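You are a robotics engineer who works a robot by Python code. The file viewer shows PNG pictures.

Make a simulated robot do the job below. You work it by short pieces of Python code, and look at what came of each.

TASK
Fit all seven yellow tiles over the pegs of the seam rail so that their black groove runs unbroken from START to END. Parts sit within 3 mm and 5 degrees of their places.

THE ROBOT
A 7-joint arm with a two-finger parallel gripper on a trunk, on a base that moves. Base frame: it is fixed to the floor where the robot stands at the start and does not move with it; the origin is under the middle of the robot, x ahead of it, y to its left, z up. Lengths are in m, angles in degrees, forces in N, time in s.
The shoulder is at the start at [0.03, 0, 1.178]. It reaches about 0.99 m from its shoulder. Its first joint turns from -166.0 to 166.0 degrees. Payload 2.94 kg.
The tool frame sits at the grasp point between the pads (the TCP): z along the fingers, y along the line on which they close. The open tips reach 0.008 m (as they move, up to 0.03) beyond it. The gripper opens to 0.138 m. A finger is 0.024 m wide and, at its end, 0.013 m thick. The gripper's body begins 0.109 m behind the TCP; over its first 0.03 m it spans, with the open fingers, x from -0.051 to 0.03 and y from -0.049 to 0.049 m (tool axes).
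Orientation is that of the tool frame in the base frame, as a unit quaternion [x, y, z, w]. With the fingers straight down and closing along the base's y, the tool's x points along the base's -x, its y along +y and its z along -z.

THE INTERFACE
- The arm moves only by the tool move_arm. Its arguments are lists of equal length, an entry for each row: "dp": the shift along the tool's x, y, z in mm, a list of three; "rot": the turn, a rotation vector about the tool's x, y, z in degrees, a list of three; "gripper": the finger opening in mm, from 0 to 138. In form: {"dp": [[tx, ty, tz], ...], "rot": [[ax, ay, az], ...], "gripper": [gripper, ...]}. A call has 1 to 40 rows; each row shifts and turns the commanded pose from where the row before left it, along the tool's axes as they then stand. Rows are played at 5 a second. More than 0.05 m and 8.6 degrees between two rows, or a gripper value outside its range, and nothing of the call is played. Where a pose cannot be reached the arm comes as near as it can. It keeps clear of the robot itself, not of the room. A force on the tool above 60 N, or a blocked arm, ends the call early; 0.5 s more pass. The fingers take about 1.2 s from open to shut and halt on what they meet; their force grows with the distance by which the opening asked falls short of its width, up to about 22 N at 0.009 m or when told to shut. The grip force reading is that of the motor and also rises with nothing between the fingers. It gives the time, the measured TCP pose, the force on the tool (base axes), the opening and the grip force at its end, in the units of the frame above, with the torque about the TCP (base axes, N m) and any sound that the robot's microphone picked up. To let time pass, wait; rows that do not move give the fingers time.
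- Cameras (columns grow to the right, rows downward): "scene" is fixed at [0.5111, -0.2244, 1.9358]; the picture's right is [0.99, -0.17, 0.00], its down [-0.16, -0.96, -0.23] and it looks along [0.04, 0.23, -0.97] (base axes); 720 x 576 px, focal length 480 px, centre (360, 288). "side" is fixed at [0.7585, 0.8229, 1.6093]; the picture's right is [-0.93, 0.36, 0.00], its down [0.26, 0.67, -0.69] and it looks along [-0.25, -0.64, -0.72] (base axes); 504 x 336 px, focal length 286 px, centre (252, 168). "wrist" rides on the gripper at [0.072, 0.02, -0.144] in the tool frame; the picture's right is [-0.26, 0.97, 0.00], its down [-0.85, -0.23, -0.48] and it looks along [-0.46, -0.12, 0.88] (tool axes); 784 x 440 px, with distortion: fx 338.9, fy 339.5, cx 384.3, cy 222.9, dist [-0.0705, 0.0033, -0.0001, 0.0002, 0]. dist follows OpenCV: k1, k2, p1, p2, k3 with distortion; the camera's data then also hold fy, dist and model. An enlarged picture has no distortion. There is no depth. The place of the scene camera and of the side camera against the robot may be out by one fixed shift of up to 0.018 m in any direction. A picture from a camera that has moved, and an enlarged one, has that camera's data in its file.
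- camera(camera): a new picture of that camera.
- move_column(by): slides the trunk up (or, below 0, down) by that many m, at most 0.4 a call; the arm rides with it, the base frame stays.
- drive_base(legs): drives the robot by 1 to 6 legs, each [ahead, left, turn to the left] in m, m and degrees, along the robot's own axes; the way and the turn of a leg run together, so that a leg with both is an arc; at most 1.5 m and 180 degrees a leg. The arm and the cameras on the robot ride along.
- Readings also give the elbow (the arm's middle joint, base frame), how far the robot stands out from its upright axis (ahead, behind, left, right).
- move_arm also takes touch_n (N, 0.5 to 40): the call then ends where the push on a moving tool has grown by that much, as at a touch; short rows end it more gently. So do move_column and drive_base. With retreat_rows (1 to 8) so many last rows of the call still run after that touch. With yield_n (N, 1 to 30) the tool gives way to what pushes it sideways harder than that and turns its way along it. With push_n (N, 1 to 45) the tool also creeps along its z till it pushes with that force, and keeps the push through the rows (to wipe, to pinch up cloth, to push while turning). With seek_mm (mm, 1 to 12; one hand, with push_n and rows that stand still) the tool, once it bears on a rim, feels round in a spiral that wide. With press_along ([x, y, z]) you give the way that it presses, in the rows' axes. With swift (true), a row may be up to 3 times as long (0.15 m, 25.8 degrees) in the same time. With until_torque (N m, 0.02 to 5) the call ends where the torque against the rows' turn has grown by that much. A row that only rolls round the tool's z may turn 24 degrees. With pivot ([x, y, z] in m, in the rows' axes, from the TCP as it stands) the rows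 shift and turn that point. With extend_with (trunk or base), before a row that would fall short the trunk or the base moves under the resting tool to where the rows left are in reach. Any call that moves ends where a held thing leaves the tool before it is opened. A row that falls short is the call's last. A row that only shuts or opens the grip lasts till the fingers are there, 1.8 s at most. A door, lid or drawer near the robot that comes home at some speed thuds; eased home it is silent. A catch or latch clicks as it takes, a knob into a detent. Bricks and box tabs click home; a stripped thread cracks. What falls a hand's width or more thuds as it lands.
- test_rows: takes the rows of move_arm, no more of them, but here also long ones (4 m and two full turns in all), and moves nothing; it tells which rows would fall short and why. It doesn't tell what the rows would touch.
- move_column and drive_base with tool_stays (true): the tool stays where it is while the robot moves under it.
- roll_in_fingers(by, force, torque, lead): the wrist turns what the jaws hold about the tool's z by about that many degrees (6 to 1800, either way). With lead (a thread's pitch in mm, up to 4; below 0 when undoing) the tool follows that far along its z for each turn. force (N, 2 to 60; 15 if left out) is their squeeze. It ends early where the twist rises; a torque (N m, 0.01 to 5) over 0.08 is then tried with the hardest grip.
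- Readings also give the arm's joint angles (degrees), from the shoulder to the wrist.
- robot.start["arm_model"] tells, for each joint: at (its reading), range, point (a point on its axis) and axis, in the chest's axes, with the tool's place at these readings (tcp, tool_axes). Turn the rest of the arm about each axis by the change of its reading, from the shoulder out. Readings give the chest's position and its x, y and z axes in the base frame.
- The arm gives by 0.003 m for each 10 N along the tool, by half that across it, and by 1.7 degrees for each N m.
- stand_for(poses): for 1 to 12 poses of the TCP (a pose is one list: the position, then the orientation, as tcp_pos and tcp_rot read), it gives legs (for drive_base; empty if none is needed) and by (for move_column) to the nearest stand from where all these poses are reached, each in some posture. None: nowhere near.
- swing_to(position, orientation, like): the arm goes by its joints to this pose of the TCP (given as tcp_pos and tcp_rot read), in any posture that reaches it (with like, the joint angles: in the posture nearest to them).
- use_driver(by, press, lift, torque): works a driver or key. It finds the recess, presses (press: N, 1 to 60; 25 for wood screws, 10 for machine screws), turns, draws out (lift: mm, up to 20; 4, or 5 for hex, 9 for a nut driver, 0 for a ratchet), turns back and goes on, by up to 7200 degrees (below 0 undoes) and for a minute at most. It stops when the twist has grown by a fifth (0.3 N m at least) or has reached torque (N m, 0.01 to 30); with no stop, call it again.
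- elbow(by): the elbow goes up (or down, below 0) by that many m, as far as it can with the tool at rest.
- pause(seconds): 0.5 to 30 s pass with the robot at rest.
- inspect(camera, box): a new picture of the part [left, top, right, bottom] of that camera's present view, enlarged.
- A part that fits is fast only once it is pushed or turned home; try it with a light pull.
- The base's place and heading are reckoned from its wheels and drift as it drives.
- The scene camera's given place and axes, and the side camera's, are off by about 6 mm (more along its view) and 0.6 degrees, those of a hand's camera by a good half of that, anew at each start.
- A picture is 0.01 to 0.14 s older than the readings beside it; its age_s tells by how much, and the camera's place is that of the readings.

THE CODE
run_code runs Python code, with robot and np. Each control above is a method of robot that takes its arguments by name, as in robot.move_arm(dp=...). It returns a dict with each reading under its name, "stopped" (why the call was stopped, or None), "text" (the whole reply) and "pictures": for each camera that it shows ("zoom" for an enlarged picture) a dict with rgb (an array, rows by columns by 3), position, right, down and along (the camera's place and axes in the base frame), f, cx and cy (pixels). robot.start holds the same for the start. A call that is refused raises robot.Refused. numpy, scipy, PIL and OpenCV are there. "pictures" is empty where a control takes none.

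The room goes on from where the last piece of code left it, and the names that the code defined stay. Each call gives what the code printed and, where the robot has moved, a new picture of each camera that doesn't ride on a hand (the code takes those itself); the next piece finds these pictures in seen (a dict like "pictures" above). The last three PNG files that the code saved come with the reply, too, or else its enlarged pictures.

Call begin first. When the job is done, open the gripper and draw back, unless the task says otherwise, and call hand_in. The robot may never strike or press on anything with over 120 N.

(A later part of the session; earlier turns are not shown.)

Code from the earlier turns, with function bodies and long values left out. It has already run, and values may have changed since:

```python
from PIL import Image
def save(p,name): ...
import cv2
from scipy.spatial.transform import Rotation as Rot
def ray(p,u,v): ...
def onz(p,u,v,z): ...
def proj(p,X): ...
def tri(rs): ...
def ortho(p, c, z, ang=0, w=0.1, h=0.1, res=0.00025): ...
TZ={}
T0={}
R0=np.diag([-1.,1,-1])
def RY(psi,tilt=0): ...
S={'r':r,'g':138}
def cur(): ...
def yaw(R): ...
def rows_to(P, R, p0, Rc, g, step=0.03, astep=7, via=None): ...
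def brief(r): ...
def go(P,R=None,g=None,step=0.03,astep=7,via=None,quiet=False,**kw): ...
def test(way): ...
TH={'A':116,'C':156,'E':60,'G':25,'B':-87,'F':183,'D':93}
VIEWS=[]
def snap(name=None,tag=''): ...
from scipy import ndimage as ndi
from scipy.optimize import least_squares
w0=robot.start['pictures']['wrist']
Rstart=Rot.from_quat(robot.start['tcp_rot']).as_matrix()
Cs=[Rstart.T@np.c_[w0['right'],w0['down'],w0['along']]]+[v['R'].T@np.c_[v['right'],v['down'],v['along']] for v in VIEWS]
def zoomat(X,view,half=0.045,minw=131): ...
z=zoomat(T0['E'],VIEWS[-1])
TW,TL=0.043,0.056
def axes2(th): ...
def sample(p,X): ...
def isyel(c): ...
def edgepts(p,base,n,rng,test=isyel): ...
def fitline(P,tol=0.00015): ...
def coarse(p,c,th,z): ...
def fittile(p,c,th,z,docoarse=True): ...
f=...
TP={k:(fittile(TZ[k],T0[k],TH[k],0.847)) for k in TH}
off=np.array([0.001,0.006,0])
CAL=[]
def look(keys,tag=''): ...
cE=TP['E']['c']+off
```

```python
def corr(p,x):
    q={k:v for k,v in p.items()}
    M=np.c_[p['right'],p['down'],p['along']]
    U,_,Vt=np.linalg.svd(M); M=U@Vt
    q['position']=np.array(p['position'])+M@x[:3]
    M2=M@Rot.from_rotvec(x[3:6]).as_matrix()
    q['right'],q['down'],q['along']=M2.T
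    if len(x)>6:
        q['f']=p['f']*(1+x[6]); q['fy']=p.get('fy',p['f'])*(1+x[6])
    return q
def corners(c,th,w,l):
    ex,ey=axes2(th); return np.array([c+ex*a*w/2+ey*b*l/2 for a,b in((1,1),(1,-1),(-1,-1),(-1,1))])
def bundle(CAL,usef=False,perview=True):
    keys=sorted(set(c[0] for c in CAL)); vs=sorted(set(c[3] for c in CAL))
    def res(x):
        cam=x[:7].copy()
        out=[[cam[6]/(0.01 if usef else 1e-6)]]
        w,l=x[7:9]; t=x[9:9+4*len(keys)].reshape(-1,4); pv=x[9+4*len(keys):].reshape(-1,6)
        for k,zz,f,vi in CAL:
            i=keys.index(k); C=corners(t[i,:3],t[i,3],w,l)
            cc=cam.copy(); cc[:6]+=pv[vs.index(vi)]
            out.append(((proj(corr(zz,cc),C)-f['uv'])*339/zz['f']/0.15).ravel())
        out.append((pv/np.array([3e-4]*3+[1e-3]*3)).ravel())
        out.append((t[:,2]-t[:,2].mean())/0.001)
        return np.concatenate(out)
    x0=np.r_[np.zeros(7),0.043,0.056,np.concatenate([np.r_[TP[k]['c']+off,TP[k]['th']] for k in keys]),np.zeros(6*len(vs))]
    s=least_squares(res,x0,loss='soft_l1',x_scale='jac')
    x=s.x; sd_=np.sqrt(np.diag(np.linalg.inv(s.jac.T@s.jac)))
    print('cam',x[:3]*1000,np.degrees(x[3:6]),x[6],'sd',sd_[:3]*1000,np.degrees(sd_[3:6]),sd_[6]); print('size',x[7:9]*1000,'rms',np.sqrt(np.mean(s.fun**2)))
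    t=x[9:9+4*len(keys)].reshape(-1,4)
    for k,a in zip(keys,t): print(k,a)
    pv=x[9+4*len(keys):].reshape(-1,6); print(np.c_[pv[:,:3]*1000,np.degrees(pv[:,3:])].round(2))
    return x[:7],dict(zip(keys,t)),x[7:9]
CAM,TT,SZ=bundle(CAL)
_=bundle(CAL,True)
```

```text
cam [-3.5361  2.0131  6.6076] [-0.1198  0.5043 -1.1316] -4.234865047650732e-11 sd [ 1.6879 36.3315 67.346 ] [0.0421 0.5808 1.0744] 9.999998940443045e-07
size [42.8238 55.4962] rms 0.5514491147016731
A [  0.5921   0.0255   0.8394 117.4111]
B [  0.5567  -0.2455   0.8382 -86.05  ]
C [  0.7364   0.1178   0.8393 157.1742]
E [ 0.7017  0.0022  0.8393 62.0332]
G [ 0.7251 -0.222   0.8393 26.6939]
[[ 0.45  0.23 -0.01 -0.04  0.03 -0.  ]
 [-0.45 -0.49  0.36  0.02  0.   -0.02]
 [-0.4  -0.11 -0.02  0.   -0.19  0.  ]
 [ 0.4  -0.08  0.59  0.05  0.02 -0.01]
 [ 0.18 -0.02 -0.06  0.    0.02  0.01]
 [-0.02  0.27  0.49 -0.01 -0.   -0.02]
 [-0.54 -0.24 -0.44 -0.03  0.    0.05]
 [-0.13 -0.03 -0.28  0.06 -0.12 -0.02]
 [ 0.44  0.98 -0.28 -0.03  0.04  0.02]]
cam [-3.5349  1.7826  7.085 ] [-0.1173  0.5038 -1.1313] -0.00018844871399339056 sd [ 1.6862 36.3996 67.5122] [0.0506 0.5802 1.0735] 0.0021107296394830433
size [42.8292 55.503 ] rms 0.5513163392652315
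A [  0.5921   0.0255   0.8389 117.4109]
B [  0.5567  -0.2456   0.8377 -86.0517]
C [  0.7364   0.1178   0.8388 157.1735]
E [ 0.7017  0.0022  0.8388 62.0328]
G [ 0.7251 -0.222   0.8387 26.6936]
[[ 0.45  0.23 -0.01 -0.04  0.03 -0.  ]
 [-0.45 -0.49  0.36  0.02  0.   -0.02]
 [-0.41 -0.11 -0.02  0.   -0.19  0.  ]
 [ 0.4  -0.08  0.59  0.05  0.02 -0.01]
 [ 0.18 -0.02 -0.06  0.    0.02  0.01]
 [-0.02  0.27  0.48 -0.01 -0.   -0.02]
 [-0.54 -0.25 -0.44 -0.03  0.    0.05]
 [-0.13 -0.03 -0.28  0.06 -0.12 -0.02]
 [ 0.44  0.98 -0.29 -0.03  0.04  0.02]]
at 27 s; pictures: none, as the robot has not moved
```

```python
off=np.array([0.006,0.003,0])
def RT(psi,ax,ay): return RY(psi)@Rot.from_rotvec([ax,ay,0],degrees=True).as_matrix()
for P,R,via in (((0.66,0.04,0.97),RT(-99,0,22),60),((0.66,-0.02,0.97),RT(-99,0,-20),0),((0.66,0.04,0.98),RT(-99,20,0),0),((0.66,0.04,0.98),RT(-99,-20,0),0),((0.66,0.15,0.98),RT(-99,0,0),0),((0.62,-0.10,0.98),RT(-99,0,0),0),((0.63,-0.22,0.98),RT(-99,0,0),0),((0.62,-0.36,0.98),RT(-99,0,0),0)):
    go(P,R,via=via); S['r']=robot.pause(seconds=0.5); look('ABCDEFG')
save(VIEWS[-1],'a.png')
CAL=[c for c in CAL if min(c[2]['n'])>=35]
CAM,TT,SZ=bundle(CAL)
```

```text
t=30.3 p=[0.6593 0.0419 0.9713] yaw=-98.94 z=[ 0.0596  0.3712 -0.9266] F=[-0.2, -0.3, -0.6] T=[-0.02, 0.04, 0.02] w=0.1381 ff=0.1 q=[-30.3, 41.7, -45.6, 105.8, 58.8, 64.0, 43.6] stop=None
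  A [0.5967 0.0312 0.847 ] 116.13 0.0425 0.0552 [50, 42, 50, 42]
  C [0.7423 0.1198 0.847 ] 155.89 0.0426 0.0553 [50, 42, 50, 42]
  E [0.7052 0.0056 0.847 ] 60.74 0.0426 0.0552 [50, 43, 50, 43]
t=32.5 p=[ 0.661  -0.0215  0.9686] yaw=-99.14 z=[-0.055  -0.339  -0.9392] F=[-0.3, 0.9, 0.2] T=[0.01, 0.0, 0.0] w=0.1381 ff=0.1 q=[-55.5, 55.9, -64.7, 101.5, 36.0, 54.3, 71.0] stop=None
  A [0.598  0.0329 0.847 ] 116.31 0.0418 0.0543 [50, 42, 50, 42]
  B [ 0.5585 -0.231   0.847 ] -87.28 0.0417 0.0542 [50, 43, 50, 43]
  D [ 0.5632 -0.395   0.847 ] 92.68 0.0417 0.0543 [49, 43, 46, 42]
  F [ 0.6962 -0.3723  0.847 ] -177.63 0.0419 0.0543 [50, 42, 50, 38]
  G [ 0.7236 -0.212   0.847 ] 25.44 0.042 0.0542 [50, 42, 50, 43]
t=34.7 p=[0.6604 0.0406 0.9815] yaw=-98.95 z=[-0.3351  0.0556 -0.9405] F=[-0.4, 0.2, -0.3] T=[0.0, 0.01, -0.01] w=0.1381 ff=0.1 q=[-38.2, 55.9, -52.9, 82.3, 39.2, 83.7, 69.1] stop=None
  A [0.6005 0.0319 0.847 ] 116.18 0.0421 0.0546 [50, 42, 50, 42]
  E [0.7078 0.0067 0.847 ] 60.8 0.0422 0.0546 [50, 24, 50, 43]
  G [ 0.7262 -0.2147  0.847 ] 25.35 0.0423 0.0546 [31, 25, 50, 43]
t=36.8 p=[0.6592 0.0405 0.9799] yaw=-98.75 z=[ 0.3424 -0.0513 -0.9382] F=[-0.5, 0.3, 0.3] T=[0.01, -0.02, -0.02] w=0.1381 ff=0.1 q=[-56.8, 33.0, -56.0, 123.9, 60.6, 27.1, 46.7] stop=None
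  A [0.5943 0.0331 0.847 ] 116.26 0.0425 0.0551 [50, 42, 50, 30]
  E [0.7026 0.0077 0.847 ] 60.87 0.0426 0.0551 [50, 43, 50, 42]
  G [ 0.7213 -0.2148  0.847 ] 25.42 0.0424 0.055 [50, 41, 50, 43]
t=38.7 p=[0.6592 0.1486 0.9802] yaw=-99.01 z=[-0.0017 -0.0041 -1.    ] F=[-0.1, 0.2, 0.2] T=[0.01, -0.02, 0.02] w=0.1381 ff=0.1 q=[-62.2, 46.2, -58.1, 102.2, 45.5, 58.7, 75.7] stop=None
  A [0.5984 0.0357 0.847 ] 116.14 0.0423 0.0549 [50, 42, 50, 42]
  C [0.7432 0.1238 0.847 ] 155.95 0.0424 0.0551 [50, 43, 50, 42]
  E [0.7063 0.0101 0.847 ] 60.73 0.0425 0.0548 [50, 43, 50, 43]
t=41.5 p=[ 0.6192 -0.0992  0.9809] yaw=-98.92 z=[-0.0015 -0.0013 -1.    ] F=[0.0, -0.3, 0.9] T=[0.01, 0.01, -0.02] w=0.1381 ff=0.0 q=[-33.9, 43.0, -58.3, 107.7, 44.5, 55.8, 44.6] stop=None
  B [ 0.5563 -0.2384  0.847 ] -87.23 0.0423 0.0548 [50, 43, 50, 43]
  F [ 0.6957 -0.381   0.847 ] -177.49 0.0423 0.055 [50, 42, 50, 42]
  G fail a must be greater than 0 unless no samples are taken
t=43.6 p=[ 0.6318 -0.2202  0.9788] yaw=-99.08 z=[ 0.0033  0.0054 -1.    ] F=[-0.7, 0.1, 0.0] T=[0.01, 0.01, 0.01] w=0.1381 ff=0.1 q=[-15.4, 50.0, -55.8, 93.8, 46.2, 61.9, 35.3] stop=None
  B [ 0.5562 -0.2401  0.847 ] -87.23 0.0425 0.0551 [50, 42, 50, 42]
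  D [ 0.5609 -0.4067  0.847 ] 92.73 0.0425 0.0551 [50, 42, 50, 43]
  F [ 0.6961 -0.3833  0.847 ] -177.51 0.0425 0.0552 [50, 42, 50, 42]
  G [ 0.7241 -0.2203  0.847 ] 25.48 0.0426 0.0553 [50, 43, 50, 43]
t=45.7 p=[ 0.6193 -0.3593  0.9777] yaw=-99.08 z=[ 0.0004  0.0056 -1.    ] F=[-0.8, 0.3, -0.4] T=[-0.01, -0.02, -0.01] w=0.1381 ff=0.1 q=[5.2, 58.6, -53.0, 73.5, 46.7, 70.1, 29.6] stop=None
  D [ 0.5601 -0.4079  0.847 ] 92.7 0.0424 0.0549 [50, 43, 50, 43]
  F [ 0.6951 -0.3845  0.847 ] -177.55 0.0424 0.0551 [50, 42, 50, 42]
cam [-1.8496  2.2909  4.1934] [-0.135  -0.1069 -0.0664] 1.7181854371086757e-10 sd [0.2256 0.5946 1.0181] [0.0356 0.0468 0.0618] 9.99999799850943e-07
size [43.2114 56.0003] rms 0.635380258602176
A [  0.5916   0.0278   0.8393 116.2065]
B [  0.5501  -0.2448   0.8392 -87.2441]
C [  0.7392   0.1179   0.8392 155.9715]
D [ 0.5547 -0.4138  0.8395 92.757 ]
E [ 0.7016  0.002   0.8393 60.8294]
F [   0.6921   -0.3898    0.8395 -177.4695]
G [ 0.7205 -0.2246  0.8394 25.4908]
[[ 0.99  0.16 -1.03 -0.01 -0.   -0.06]
 [-0.43 -0.59  0.39  0.03  0.02 -0.04]
 [-0.62  0.04 -0.26 -0.02 -0.15  0.  ]
 [ 0.26 -0.09  0.9   0.06  0.03 -0.02]
 [ 0.06 -0.03  0.03  0.    0.01 -0.  ]
 [ 0.08  0.24  0.3  -0.01  0.03 -0.03]
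 [-0.73 -0.2  -0.13 -0.04  0.02  0.05]
 [-0.18  0.13 -0.61  0.02 -0.12 -0.04]
 [ 0.25  1.15 -0.18 -0.05  0.07  0.02]
 [ 0.14  0.66 -0.09 -0.03  0.04 -0.  ]
 [ 0.5  -0.17 -0.63  0.02 -0.02  0.04]
 [-0.47 -0.25 -0.    0.05 -0.08 -0.01]
 [ 0.93 -0.04  0.05  0.    0.04  0.04]
 [-0.12  0.5   0.67 -0.08 -0.04 -0.  ]
 [-0.47 -0.64 -0.29  0.03 -0.01  0.06]
 [-0.12 -0.22  1.13  0.04 -0.04  0.02]
 [ 0.26  0.07  0.31 -0.02  0.05 -0.01]]
at 46 s; pictures: scene, side, a.png
```

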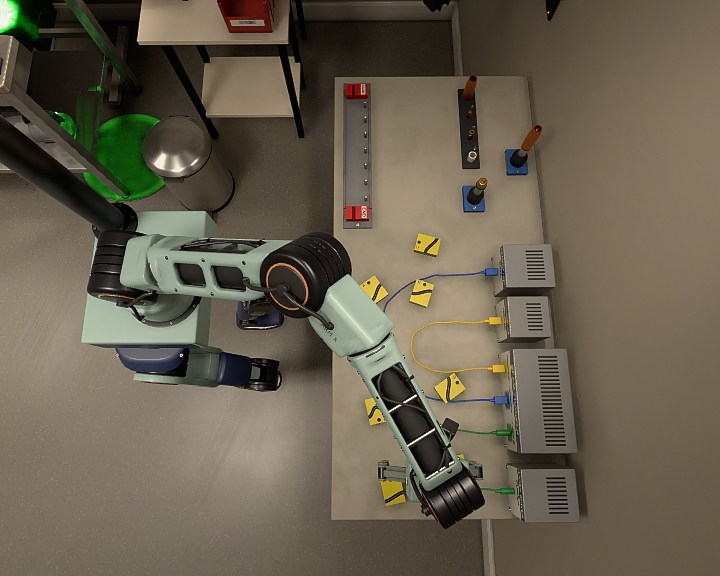

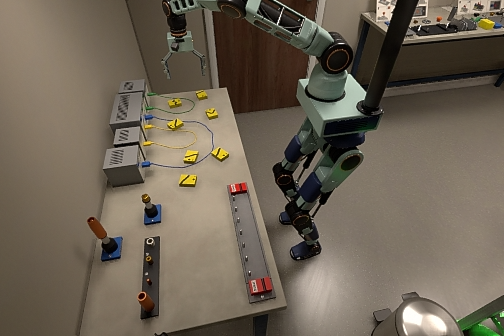

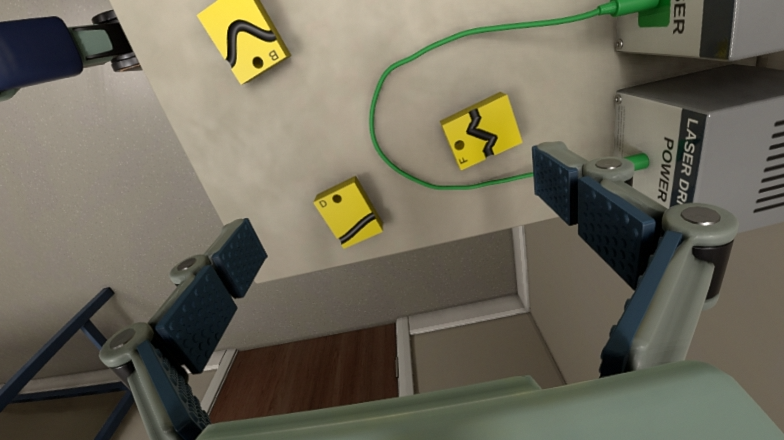

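```python
CAM=CAM[:6]; TW,TL=0.0432,0.056; ZT=0.8393
go([0.62,0.0,0.98],RY(-99.4)); go([0.635,0.50,0.93],RY(-99.4)); S['r']=robot.pause(seconds=0.5)
v=snap('a.png'); RV=[]
zz=corr(zoomat([0.635,0.50,0.835],v,half=0.06),CAM); save(zz,'b.png'); RV.append(zz)
Image.fromarray(ortho(corr(v,CAM),[0.615,0.40],0.835,-99.4,0.42,0.12,0.0003)).save('c.png')
```

```text
t=49.2 p=[ 0.6202 -0.0001  0.9777] yaw=-99.25 z=[-0.0076 -0.0065 -1.    ] F=[0.7, -0.6, 0.3] T=[-0.02, -0.03, 0.02] w=0.1381 ff=0.1 q=[-48.7, 41.8, -60.1, 111.8, 44.8, 54.3, 55.6] stop=None
t=53.1 p=[0.6364 0.4988 0.933 ] yaw=-99.41 z=[-0.0015 -0.0013 -1.    ] F=[-0.5, 0.1, -1.0] T=[0.06, -0.02, 0.0] w=0.1381 ff=0.0 q=[-77.2, 66.9, -51.4, 62.5, 49.4, 70.9, 120.0] stop=None
at 54 s; pictures: scene, side, a.png, b.png, c.png
```

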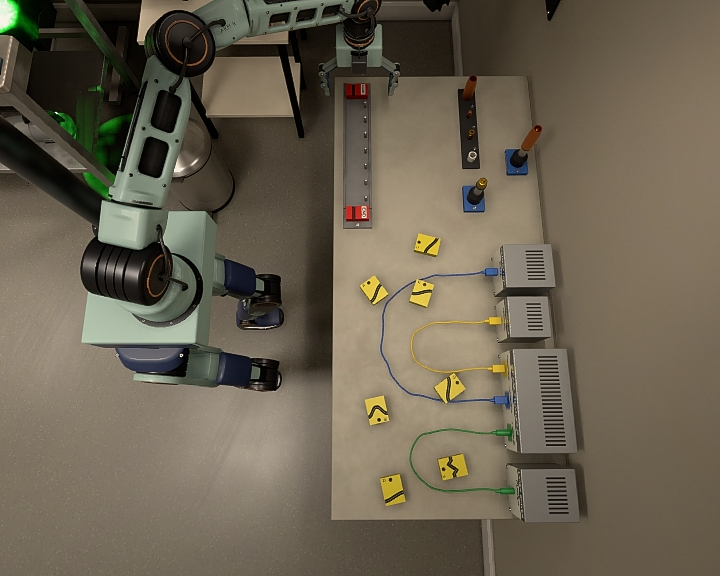

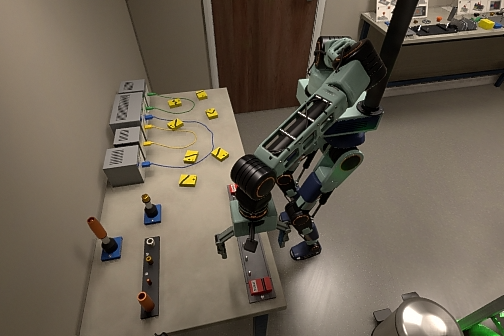

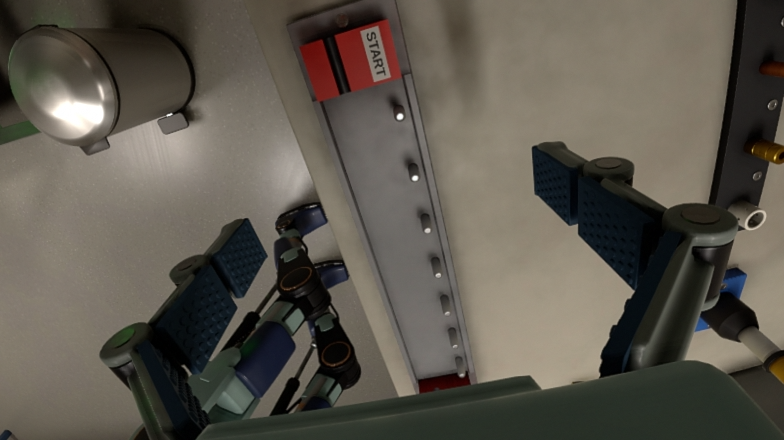

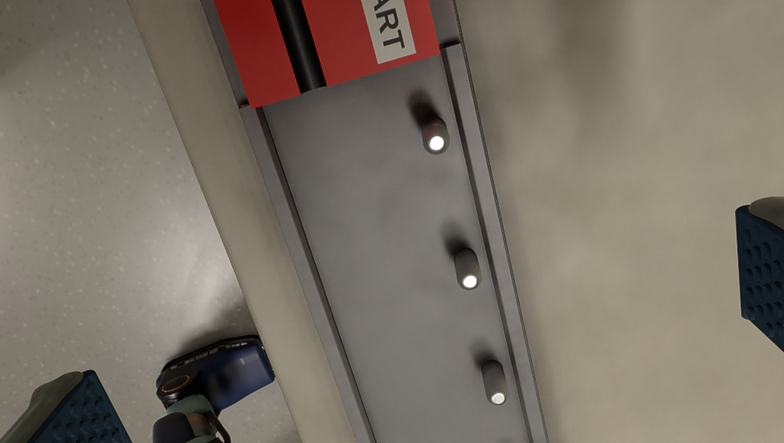

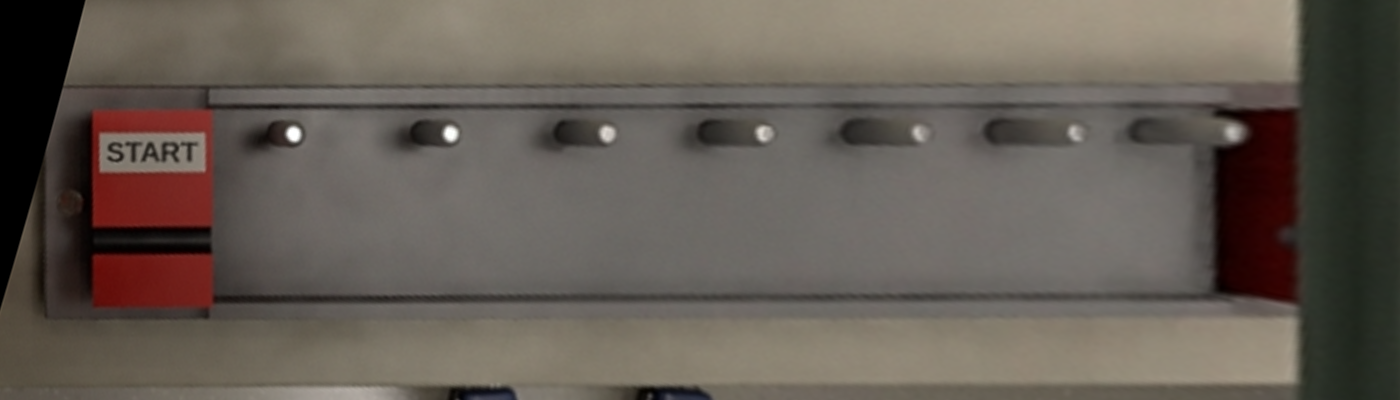

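```python
eu=np.array([np.cos(np.radians(-9.4)),np.sin(np.radians(-9.4)),0]); ev=np.array([-eu[1],eu[0],0])
g1=onz(RV[0],436,143,0.845); print(g1)
PEG=[g1-ev*0.044*i for i in range(7)]
def findpeg(zz,X,rad=0.006):
    res=0.0001; im=ortho(zz,X,X[2],0,2*rad,2*rad,res).astype(float).mean(2); im=ndi.gaussian_filter(im,1.5)
    n=im.shape[0]; yy,xx=np.mgrid[-30:31,-30:31]*res; rr=np.hypot(xx,yy)
    k=(rr<0.0018)/np.sum(rr<0.0018)-((rr>0.0022)&(rr<0.003))/np.sum((rr>0.0022)&(rr<0.003))
    s=ndi.correlate(im,k,mode='nearest'); j,i=np.unravel_index(np.argmax(s),s.shape)
    w=np.clip(s-0.85*s.max(),0,None); lab,_=ndi.label(w>0); w*=lab==lab[j,i]; j,i=ndi.center_of_mass(w)
    P=np.array(X)+np.array([(i-(n-1)/2)*res,-(j-(n-1)/2)*res,0])
    return P,s.max(),im
POBS=[]
def lookpegs(ids,show=None):
    v=snap(); ims=[]
    for i in ids:
        uv=proj(corr(v,CAM),PEG[i])[0]
        if not(280<uv[0]<510 and 30<uv[1]<330): continue
        zz=corr(zoomat(PEG[i],v,half=0.015),CAM)
        P,s,im=findpeg(zz,PEG[i]); o=zz['position']; POBS.append((i,o,(P-o)/np.linalg.norm(P-o),len(VIEWS)-1,s)); print('  peg',i,P,round(s)); ims.append(ortho(zz,P,P[2],0,0.02,0.02,0.0001))
    return ims
IM=[lookpegs(range(7))]
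for j in range(0,7):
    c=PEG[j]-eu*0.021-ev*0.02; go([c[0],c[1],0.90],RY(-99.4)); S['r']=robot.pause(seconds=0.5); IM.append(lookpegs(range(7)))
m=max(len(a) for a in IM); Image.fromarray(np.hstack([np.vstack(a+[np.zeros((200,200,3),np.uint8)]*(m-len(a))) for a in IM])).save('a.png')
for i in range(7):
    X,e=tri([(o,d) for k,o,d,_,s in POBS if k==i]); print(i,X,np.round(np.array(e)*1000,2))
```

```text
[0.6548 0.5186 0.845 ]
  peg 0 [0.655  0.5186 0.845 ] 168
  peg 1 [0.6477 0.474  0.845 ] 155
  peg 2 [0.6404 0.4294 0.845 ] 117
  peg 3 [0.6331 0.385  0.845 ] 83
  peg 4 [0.6258 0.3408 0.845 ] 66
t=54.4 p=[0.6311 0.5021 0.9025] yaw=-99.82 z=[ 0.0002  0.0028 -1.    ] F=[-0.8, -0.2, -1.2] T=[-0.01, 0.0, 0.0] w=0.1381 ff=0.2 q=[-78.2, 69.5, -51.3, 63.8, 52.0, 68.1, 119.6] stop=None
  peg 0 [0.6541 0.5178 0.845 ] 164
  peg 1 [0.6467 0.4729 0.845 ] 154
  peg 2 [0.6393 0.4283 0.845 ] 68
  peg 3 [0.6319 0.3837 0.845 ] 56
t=56.2 p=[0.6242 0.4609 0.8956] yaw=-99.24 z=[-0.0002 -0.0028 -1.    ] F=[0.2, 0.3, 0.2] T=[0.0, 0.02, 0.0] w=0.1381 ff=0.1 q=[-79.5, 65.6, -50.6, 74.6, 51.8, 63.4, 112.8] stop=None
  peg 0 [0.6548 0.5196 0.845 ] 33
  peg 1 [0.6476 0.4751 0.845 ] 165
  peg 2 [0.6402 0.4304 0.845 ] 148
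  peg 3 [0.6328 0.3858 0.845 ] 91
  peg 4 [0.6254 0.3415 0.845 ] 70
t=57.5 p=[0.6152 0.4149 0.9009] yaw=-99.33 z=[ 0.0015  0.0013 -1.    ] F=[0.2, -0.4, -0.4] T=[0.01, 0.0, 0.01] w=0.1381 ff=0.1 q=[-80.6, 61.3, -51.5, 85.5, 52.8, 59.4, 105.6] stop=None
  peg 1 [0.648  0.4753 0.845 ] 119
  peg 2 [0.6407 0.4305 0.845 ] 161
  peg 3 [0.6333 0.3858 0.845 ] 144
  peg 4 [0.6259 0.3413 0.845 ] 88
  peg 5 [0.6185 0.2969 0.845 ] 66
t=58.9 p=[0.6096 0.3724 0.8996] yaw=-99.66 z=[ 0.0038  0.011  -0.9999] F=[0.4, 0.0, -0.1] T=[-0.02, -0.01, -0.02] w=0.1381 ff=0.1 q=[-79.8, 57.6, -51.0, 93.7, 53.3, 55.5, 99.7] stop=None
  peg 2 [0.641  0.4337 0.845 ] 130
  peg 3 [0.6336 0.3888 0.845 ] 159
  peg 4 [0.6262 0.3439 0.845 ] 142
  peg 5 [0.6188 0.2991 0.845 ] 92
  peg 6 [0.6111 0.2544 0.845 ] 74
t=60.2 p=[0.6021 0.327  0.9008] yaw=-99.24 z=[-0.0054  0.0033 -1.    ] F=[0.8, -1.0, 0.5] T=[-0.01, 0.0, -0.02] w=0.1381 ff=0.0 q=[-78.7, 55.1, -51.8, 100.3, 53.9, 53.4, 92.9] stop=None
  peg 3 [0.6335 0.3887 0.845 ] 149
  peg 4 [0.626  0.3441 0.845 ] 159
  peg 5 [0.6188 0.2995 0.845 ] 138
  peg 6 [0.6114 0.255  0.845 ] 94
t=61.5 p=[0.5938 0.2852 0.8981] yaw=-99.24 z=[ 0.0028 -0.0002 -1.    ] F=[0.0, 0.5, 0.3] T=[-0.04, 0.0, 0.01] w=0.1381 ff=0.0 q=[-77.0, 52.3, -51.6, 106.7, 54.3, 49.6, 87.1] stop=None
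  peg 4 [0.6267 0.3468 0.845 ] 161
  peg 5 [0.6193 0.3022 0.845 ] 153
  peg 6 [0.6121 0.2577 0.845 ] 137
t=62.8 p=[0.588  0.243  0.9029] yaw=-99.73 z=[ 0.0007  0.0084 -1.    ] F=[-0.6, 1.1, 0.8] T=[-0.02, -0.02, -0.03] w=0.1381 ff=0.0 q=[-74.6, 49.5, -52.3, 112.2, 55.4, 47.5, 80.6] stop=None
  peg 5 [0.6206 0.3038 0.845 ] 158
  peg 6 [0.6132 0.2588 0.845 ] 152
0 [0.6547 0.5198 0.8525] [0.58 0.52 0.09]
1 [0.6476 0.4757 0.8499] [0.42 0.8  0.64 0.43]
2 [0.6407 0.4333 0.8522] [0.51 0.71 0.52 1.07 0.54]
3 [0.6334 0.3892 0.8506] [0.41 0.82 0.51 0.74 0.95 0.46]
4 [0.6264 0.3463 0.8508] [0.36 0.65 0.77 0.3  0.83 0.66]
5 [0.6196 0.3039 0.8527] [0.17 0.45 0.8  0.26 0.83]
6 [0.6125 0.2608 0.8524] [0.53 0.65 0.39 0.84]
at 63 s; pictures: scene, side, a.png
```

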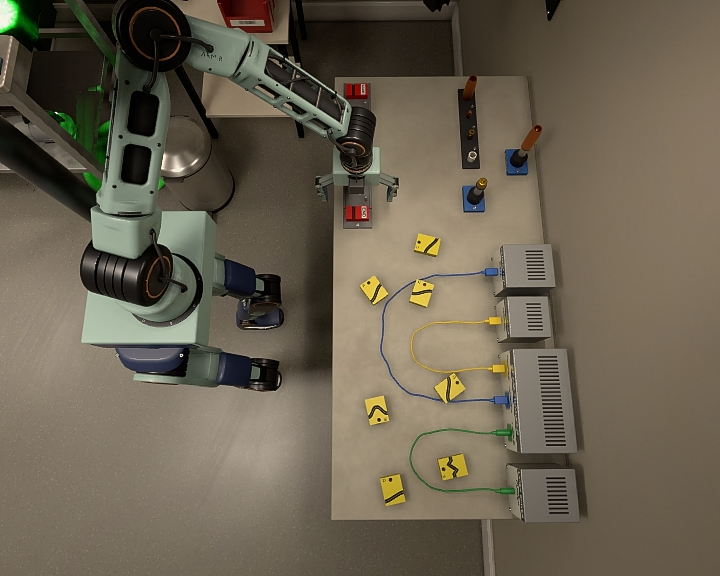

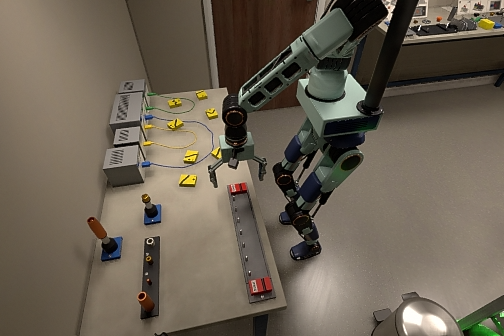

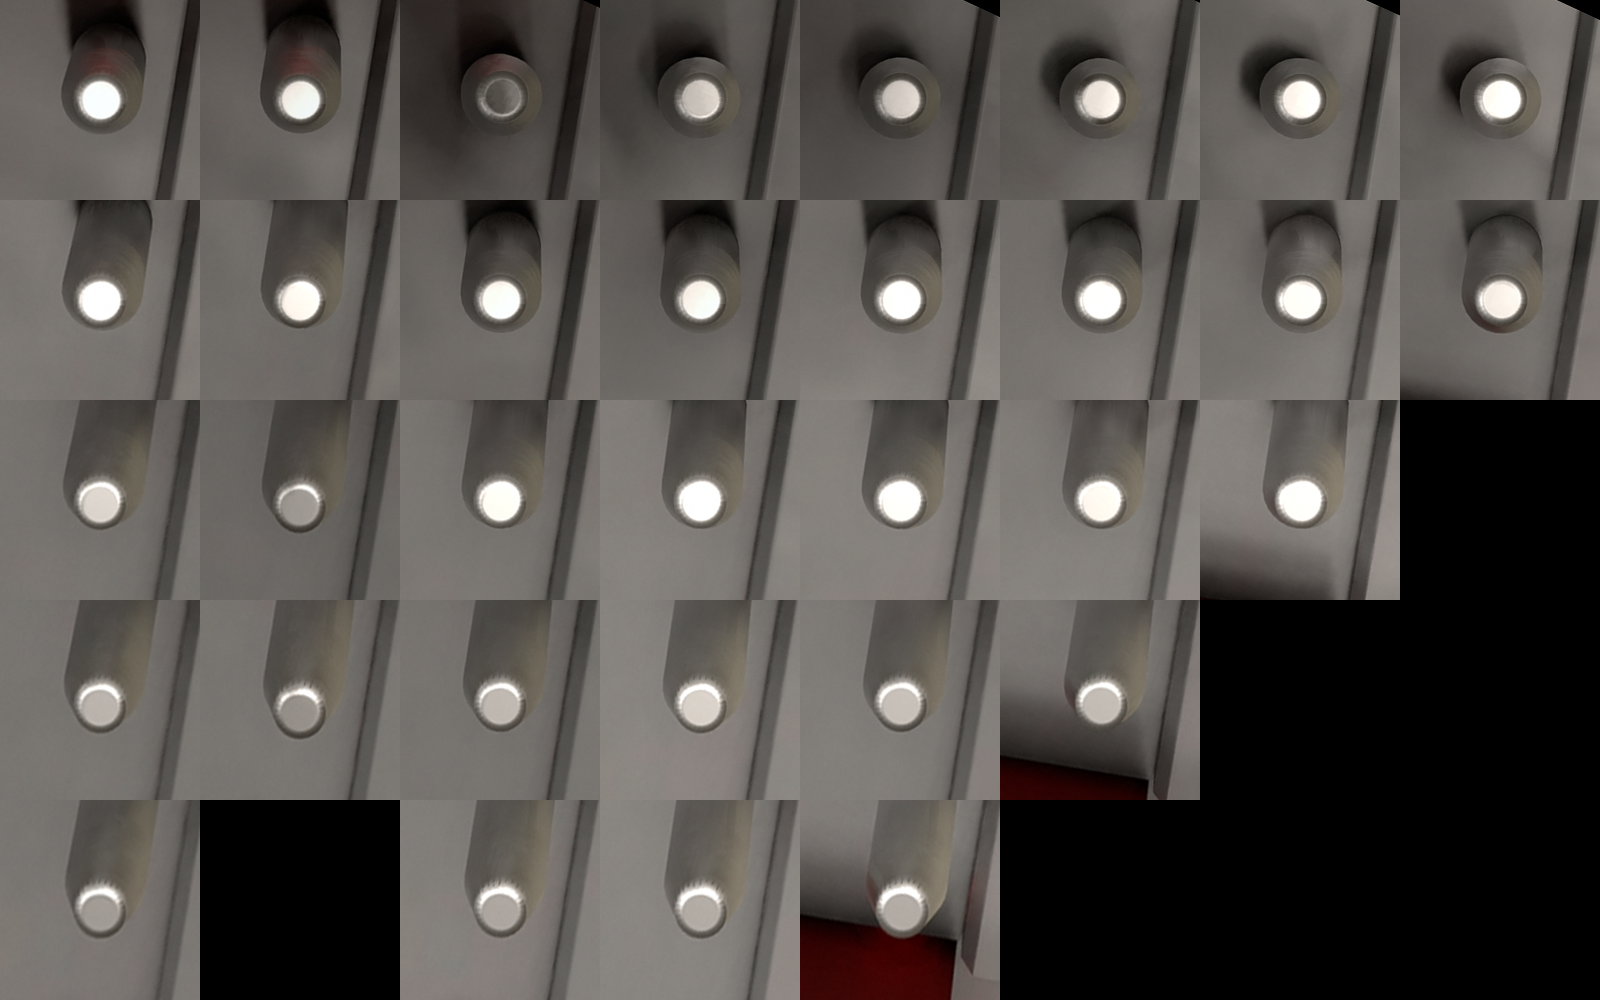

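```python
def pegfit():
    vs=sorted(set(o[3] for o in POBS))
    def res(x):
        a=np.radians(x[3]); e=np.array([-np.sin(a),np.cos(a),0]); pv=x[5:].reshape(-1,3); out=[(pv/0.0006).ravel()]
        for i,o,d,vi,s in POBS:
            if s<85: continue
            out.append(np.cross(x[:3]-e*x[4]*i-o-pv[vs.index(vi)],d)/0.0001)
        return np.concatenate(out)
    s=least_squares(res,np.r_[0.6547,0.5198,0.851,-9.4,0.044,np.zeros(3*len(vs))],x_scale='jac')
    print(s.x[:5],s.x[4]*1000,np.sqrt(np.mean(s.fun**2))); print(s.x[5:].reshape(-1,3)*1000); return s.x[:5]
pf=pegfit(); RA=pf[3]
eu=np.array([np.cos(np.radians(RA)),np.sin(np.radians(RA)),0]); ev=np.array([-eu[1],eu[0],0])
PEG=[pf[:3]-ev*pf[4]*i for i in range(7)]; print(np.array(PEG))
c=PEG[6]-eu*0.05-ev*0.0
go([c[0],c[1],0.90],RY(-9.4),g=138); S['r']=robot.pause(seconds=0.5)
v=snap('a.png'); zA=corr(zoomat(PEG[6]-eu*0.02-ev*0.02-[0,0,0.012],v,half=0.045),CAM); save(zA,'b.png')
```

```text
[ 0.655   0.5195  0.8517 -9.3533  0.0438] 43.78099284276118 0.5075716898546144
[[-0.2906 -0.3596 -0.189 ]
 [ 0.7714  0.0284 -0.3729]
 [ 0.2236 -0.4182  0.4562]
 [ 0.0559  0.9318  0.169 ]
 [-0.0587 -0.7034 -0.6996]
 [ 0.3345  1.0951  0.5769]
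 [-0.0411 -0.2603  0.579 ]
 [-0.995  -0.3138 -0.5195]]
[[0.655  0.5195 0.8517]
 [0.6479 0.4763 0.8517]
 [0.6408 0.4331 0.8517]
 [0.6337 0.3899 0.8517]
 [0.6265 0.3467 0.8517]
 [0.6194 0.3035 0.8517]
 [0.6123 0.2603 0.8517]]
t=66.3 p=[0.5635 0.2683 0.9001] yaw=-9.40 z=[ 0.0038 -0.0023 -1.    ] F=[0.4, 0.9, -0.3] T=[0.01, 0.0, 0.04] w=0.1381 ff=0.1 q=[-66.2, 39.9, -33.8, 114.2, 36.4, 36.6, 8.4] stop=None
at 67 s; pictures: scene, side, a.png, b.png
```

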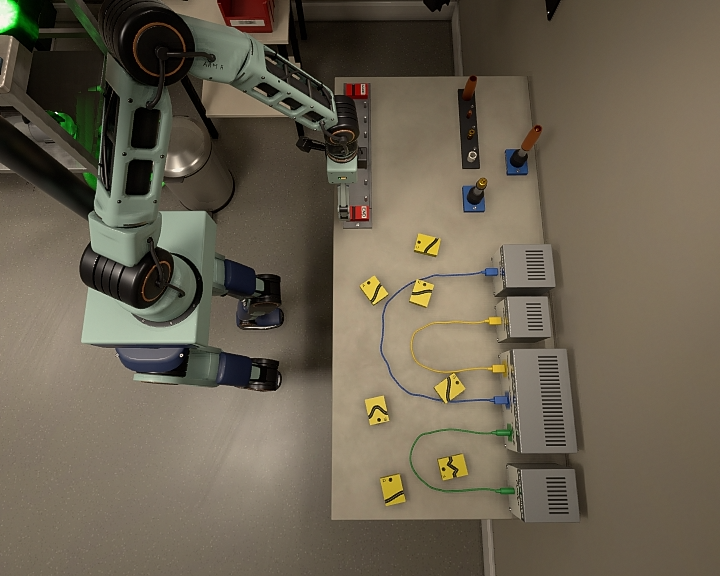

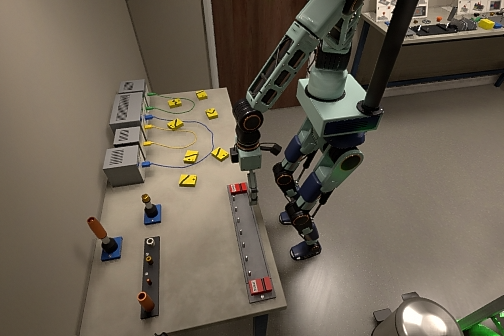

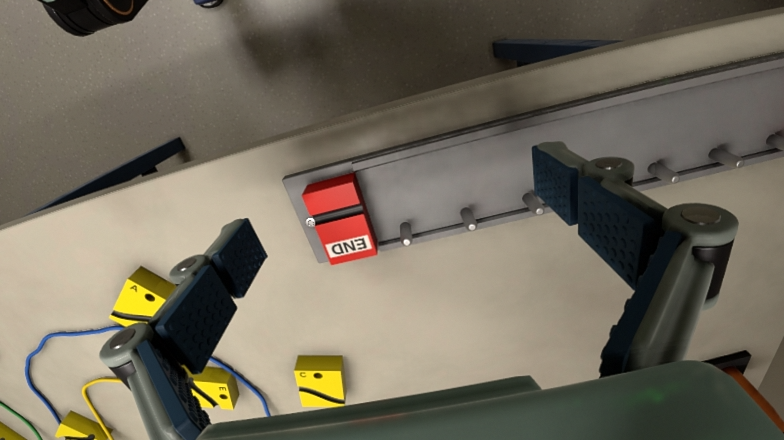

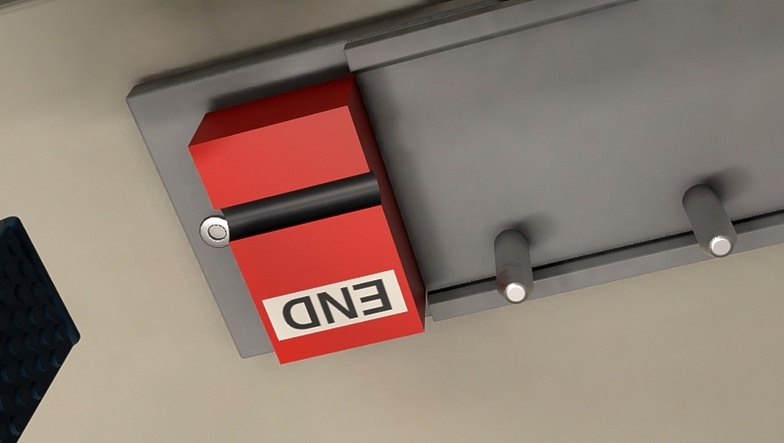

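```python
def vert(p,top,bot,ztop):
    X=onz(p,*top,ztop); Y,e=tri([(X,np.array([0,0,1.])),ray(p,*bot)]); return X,Y[2],round(e[0]*1000,2)
print('peg',vert(zA,(516,293),(511,243),0.8517),vert(zA,(720,246),(699,199),0.8517))
for zt in (0.843,0.845,0.847):
    C=[onz(zA,*a,zt) for a in((188.5,146.5),(348.5,105),(424.5,331),(281,364))]
    print(zt,np.linalg.norm(C[0]-C[3]),np.linalg.norm(C[1]-C[2]),np.linalg.norm(C[0]-C[1]),[( (c-PEG[6])@eu*1000//0.1/10,(c-PEG[6])@ev*1000//0.1/10) for c in C])
print('block',vert(zA,(188.5,146.5),(206,113),0.845),vert(zA,(348.5,105),(354,76),0.845))
print('wall',vert(zA,(347,50),(351,43),0.829))
zc=corr(z,CAM); print('tile',vert(zc,(304,120),(306,100),ZT))
# fingers
go([0.62,0.16,0.93],RY(-99.4),g=68); S['r']=robot.move_arm(dp=[[0,0,0]]*3,rot=[[0,0,0]]*3,gripper=[68]*3); print(brief(S['r']))
v=snap('a.png'); zF=corr(dict(robot.inspect(camera='wrist',box=[280,130,540,276])['pictures']['zoom']),CAM); save(zF,'b.png')
```

```text
peg (array([0.6116, 0.2598, 0.8517]), np.float64(0.8298967726850613), np.float64(0.01)) (array([0.6186, 0.3028, 0.8517]), np.float64(0.8301820737628008), np.float64(0.04))
0.843 0.05715026438284498 0.057057097672153265 0.03483290540472337 [(np.float64(-47.8), np.float64(-58.6)), (np.float64(-47.9), np.float64(-23.8)), (np.float64(9.2), np.float64(-24.0)), (np.float64(9.3), np.float64(-58.7))]
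0.845 0.05657766753797395 0.05648543427816237 0.03448390943860111 [(np.float64(-48.5), np.float64(-57.9)), (np.float64(-48.6), np.float64(-23.4)), (np.float64(7.9), np.float64(-23.6)), (np.float64(8.0), np.float64(-58.0))]
0.847 0.05600507069310293 0.05591377088417158 0.0341349134724788 [(np.float64(-49.3), np.float64(-57.1)), (np.float64(-49.3), np.float64(-23.0)), (np.float64(6.6), np.float64(-23.2)), (np.float64(6.7), np.float64(-57.2))]
block (array([0.5551, 0.2111, 0.845 ]), np.float64(0.82706757551287), np.float64(0.04)) (array([0.5606, 0.2451, 0.845 ]), np.float64(0.828533787434009), np.float64(0.11))
wall (array([0.5546, 0.2464, 0.829 ]), np.float64(0.8240422175152224), np.float64(0.22))
tile (array([ 0.6687, -0.0128,  0.8393]), np.float64(0.8222783023646153), np.float64(0.12))
t=69.8 p=[0.6199 0.1599 0.9319] yaw=-99.66 z=[-0.0043 -0.0011 -1.    ] F=[-0.4, 0.3, -0.5] T=[-0.01, 0.02, 0.05] w=0.0678 ff=0.1 q=[-65.3, 47.3, -55.5, 111.3, 51.6, 50.8, 72.2] stop=None
t=70.4 p=[0.62   0.1603 0.932 ] yaw=-99.41 z=[-0.0013  0.0015 -1.    ] F=[0.9, -0.3, -0.1] T=[0.05, 0.0, -0.02] w=0.0678 ff=0.2 q=[-65.4, 47.3, -55.5, 111.3, 51.5, 50.7, 72.1] stop=None
at 70 s; pictures: scene, side, a.png, b.png
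```

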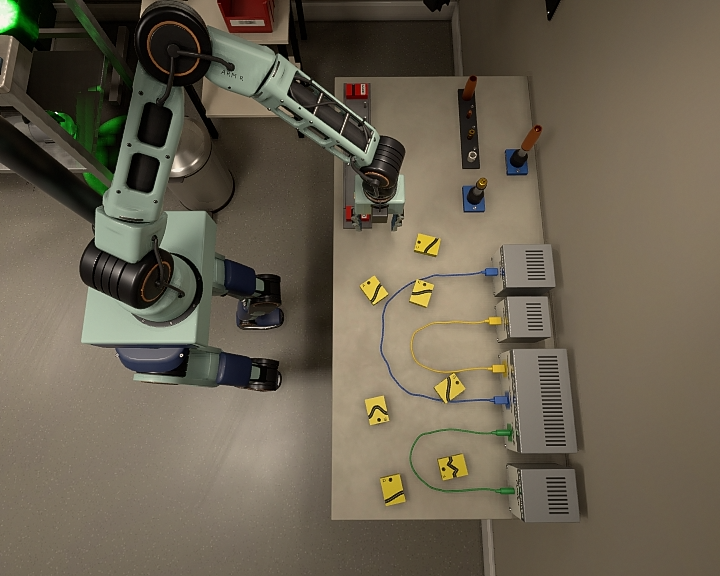

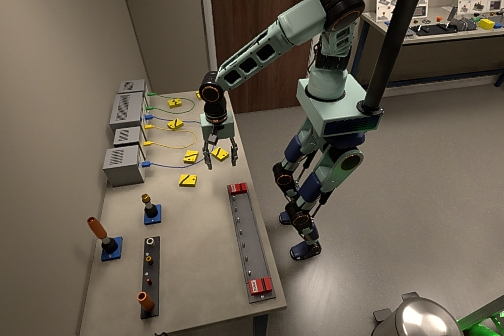

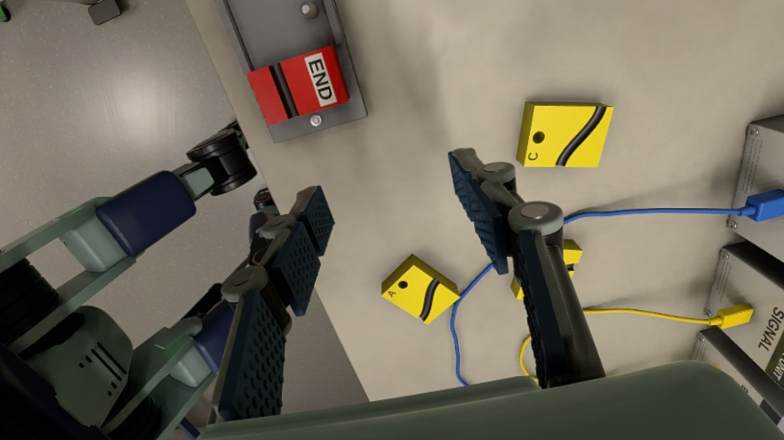

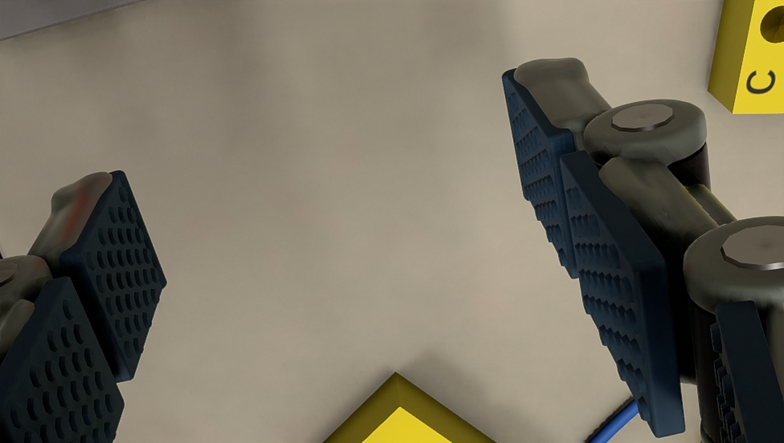

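```python
CT=np.c_[w0['right'],w0['down'],w0['along']]; CT=R0.T@CT; U,_,Vt=np.linalg.svd(CT); CT=U@Vt
# mean camera-in-tool over the settled views
Rs=Rot.from_matrix([v['R'].T@np.c_[v['right'],v['down'],v['along']] for v in VIEWS[3:]]); CT=Rs.mean().as_matrix()
ct=np.mean([v['R'].T@(v['position']-v['tcp']) for v in VIEWS[3:]],0); print(CT,ct,np.std([v['R'].T@(v['position']-v['tcp']) for v in VIEWS[3:]],0))
def intool(p):
    q=dict(p); q['position']=ct.copy(); q['right'],q['down'],q['along']=CT.T; q.pop('fy',None) if 'dist' not in p else None
    return corr(q,CAM)
zt=intool(zF)
for uv in((122,171),(167,285),(503,75)):
    o,d=ray(zt,*uv); y=0.034*(1 if uv[0]>400 else -1)
    x=0.012 if uv[1]<200 else -0.012
    print('by x',o+d*(x-o[0])/d[0],'by y',o+d*(y-o[1])/d[1])
go([0.675,0.19,0.88],RY(-99.4),g=68)
r=go([0.675,0.19,0.835],RY(-99.4),step=0.002,touch_n=3); print(r['text'])
S['r']=robot.pause(seconds=0.5); print(brief(S['r'])); snap('a.png')
p,R=cur(); go(p+[0,0,0.05])
```

```text
[[-0.2619 -0.8489 -0.4592]
 [ 0.9651 -0.2302 -0.1249]
 [ 0.0003 -0.4759  0.8795]] [ 0.0718  0.0193 -0.1449] [0.0011 0.0007 0.0008]
by x [ 0.012  -0.0344  0.0233] by y [ 0.0124 -0.034   0.0221]
by x [-0.012  -0.0343  0.0235] by y [-0.0115 -0.034   0.0225]
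by x [0.012  0.0337 0.0221] by y [0.011  0.034  0.0251]
t=71.5 p=[0.675  0.1879 0.8781] yaw=-99.49 z=[-0.0056  0.0005 -1.    ] F=[-0.8, -0.3, 0.5] T=[0.02, -0.01, 0.0] w=0.0678 ff=0.0 q=[-59.5, 58.4, -50.3, 97.5, 55.3, 52.9, 75.8] stop=None
t=75.3 p=[0.6754 0.1901 0.848 ] yaw=-99.33 z=[ 0.0015  0.0013 -1.    ] F=[0.3, 0.0, 0.7] T=[0.03, -0.01, 0.0] w=0.0678 ff=0.6 q=[-58.4, 60.8, -47.5, 97.3, 57.6, 49.6, 74.8] stop=stopped in row 17: the force on the tool changed by as much as was asked; the commanded pose now lies on the row's line, as far along as the tool got
t: 75.3
tcp_pos: [0.6754, 0.1901, 0.848]
tcp_rot: [0.762, 0.647, 0.001, 0.0]
wrist_force: [0.3, 0.0, 0.7]
torque: [0.03, -0.01, 0.0]
width: 0.0678
finger_force: 0.6
joint angles: [-58.4, 60.8, -47.5, 97.3, 57.6, 49.6, 74.8]
elbow: [0.4088, 0.2812, 1.3325]
joints allow a turn about the tool's z of: [100.0, -330.0]
trunk travel left (down, up): [-0.398, 0.056]
robot x, y, heading: [0.1495, 0.0544, -9.6]
stands out: [0.556, 0.283, 0.334, 0.283]
chest position: [0.1475, 0.058, 1.1776]
chest axes: [[0.9864, -0.1646, 0.0001], [0.1646, 0.9864, 0.0], [-0.0001, 0.0, 1.0]]
stopped in row 17: the force on the tool changed by as much as was asked; the commanded pose now lies on the row's line, as far along as the tool got
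t=75.8 p=[0.6753 0.1916 0.8494] yaw=-99.33 z=[ 0.0028 -0.0002 -1.    ] F=[-0.5, 0.3, 0.3] T=[0.01, 0.02, 0.03] w=0.0678 ff=0.1 q=[-58.5, 60.7, -47.5, 97.6, 57.6, 49.4, 74.7] stop=None
t=76.7 p=[0.6738 0.1925 0.8992] yaw=-99.33 z=[ 0.0028 -0.0002 -1.    ] F=[-0.1, 0.9, 0.4] T=[0.01, 0.01, 0.0] w=0.0678 ff=0.1 q=[-60.7, 55.5, -51.0, 98.6, 53.1, 53.1, 77.2] stop=None
at 77 s; pictures: scene, side, a.png
```

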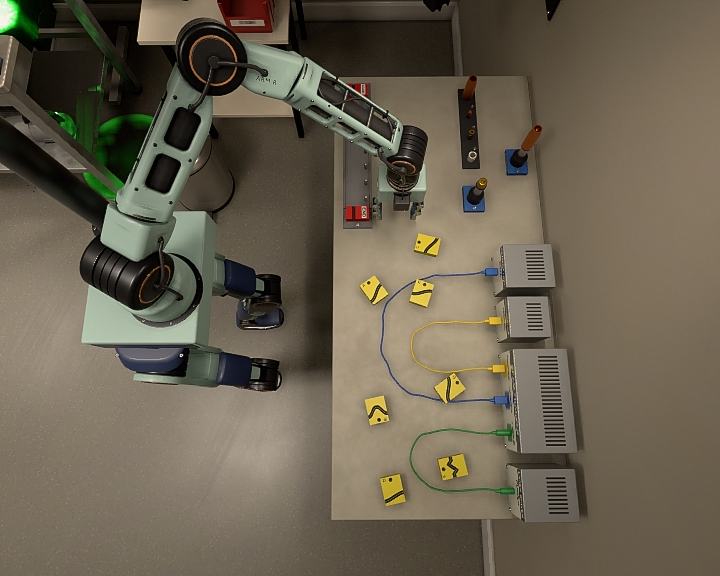

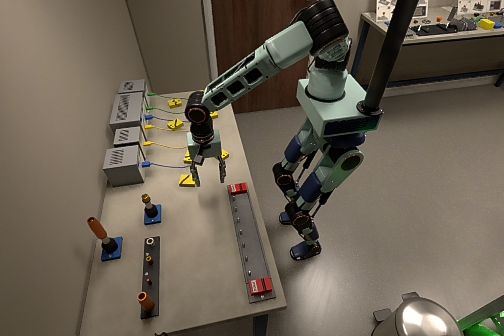

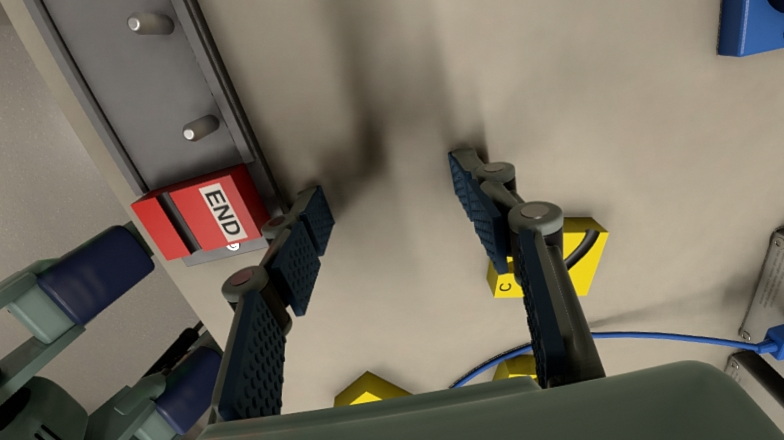

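```python
def settle(): S['r']=robot.pause(seconds=0.5); return S['r']
def toolpose(v):
    M=np.c_[v['right'],v['down'],v['along']]; U,_,Vt=np.linalg.svd(M); R=U@Vt@CT.T
    return np.array(v['position'])-R@ct,R
def seetile(k,c=None,th=None,z=ZT):
    c=TT[k][:3] if c is None else c; th=TT[k][3] if th is None else th
    v=snap(); zz=corr(zoomat(c,v,half=0.035),CAM); f=fittile(zz,c,th,z); p,R=toolpose(v)
    print('  tile',k,f['c'],round(f['th'],2),round(f['w'],4),round(f['l'],4),f['n'],'| in tool',(R.T@(f['c']-p)*1000).round(2),'dyaw',round((f['th']-90-yaw(R)+180)%360-180,2))
    return f,zz,v
def over(k,zt=0.89,psi=None):
    p,R=cur(); c=TT[k][:3]; psi=TT[k][3]-90 if psi is None else psi
    if p[2]<0.92: go([p[0],p[1],0.93],quiet=True)
    y0=yaw(R); y0=y0-360 if y0>140 else y0
    go([c[0],c[1],0.93],RY(psi),via=psi-y0,quiet=True); settle()
    go([c[0],c[1],zt],RY(psi),g=68,step=0.015,quiet=True); print(brief(settle()))
    return seetile(k)
f,zz,v=over('E'); save(v,'a.png'); save(zz,'b.png')
```

```text
t=82.1 p=[0.7028 0.0019 0.8905] yaw=-28.96 z=[-0.0024 -0.0014 -1.    ] F=[-1.0, 0.3, -0.2] T=[-0.01, -0.02, -0.04] w=0.0678 ff=0.0 q=[-30.0, 51.4, -37.0, 95.1, 39.6, 47.5, -5.0] stop=None
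  tile E [0.6997 0.0028 0.8393] 60.81 0.046 0.0559 [50, 40, 47, 40] | in tool [ 1.62  0.52 50.68] dyaw -0.22
at 82 s; pictures: scene, side, a.png, b.png
```

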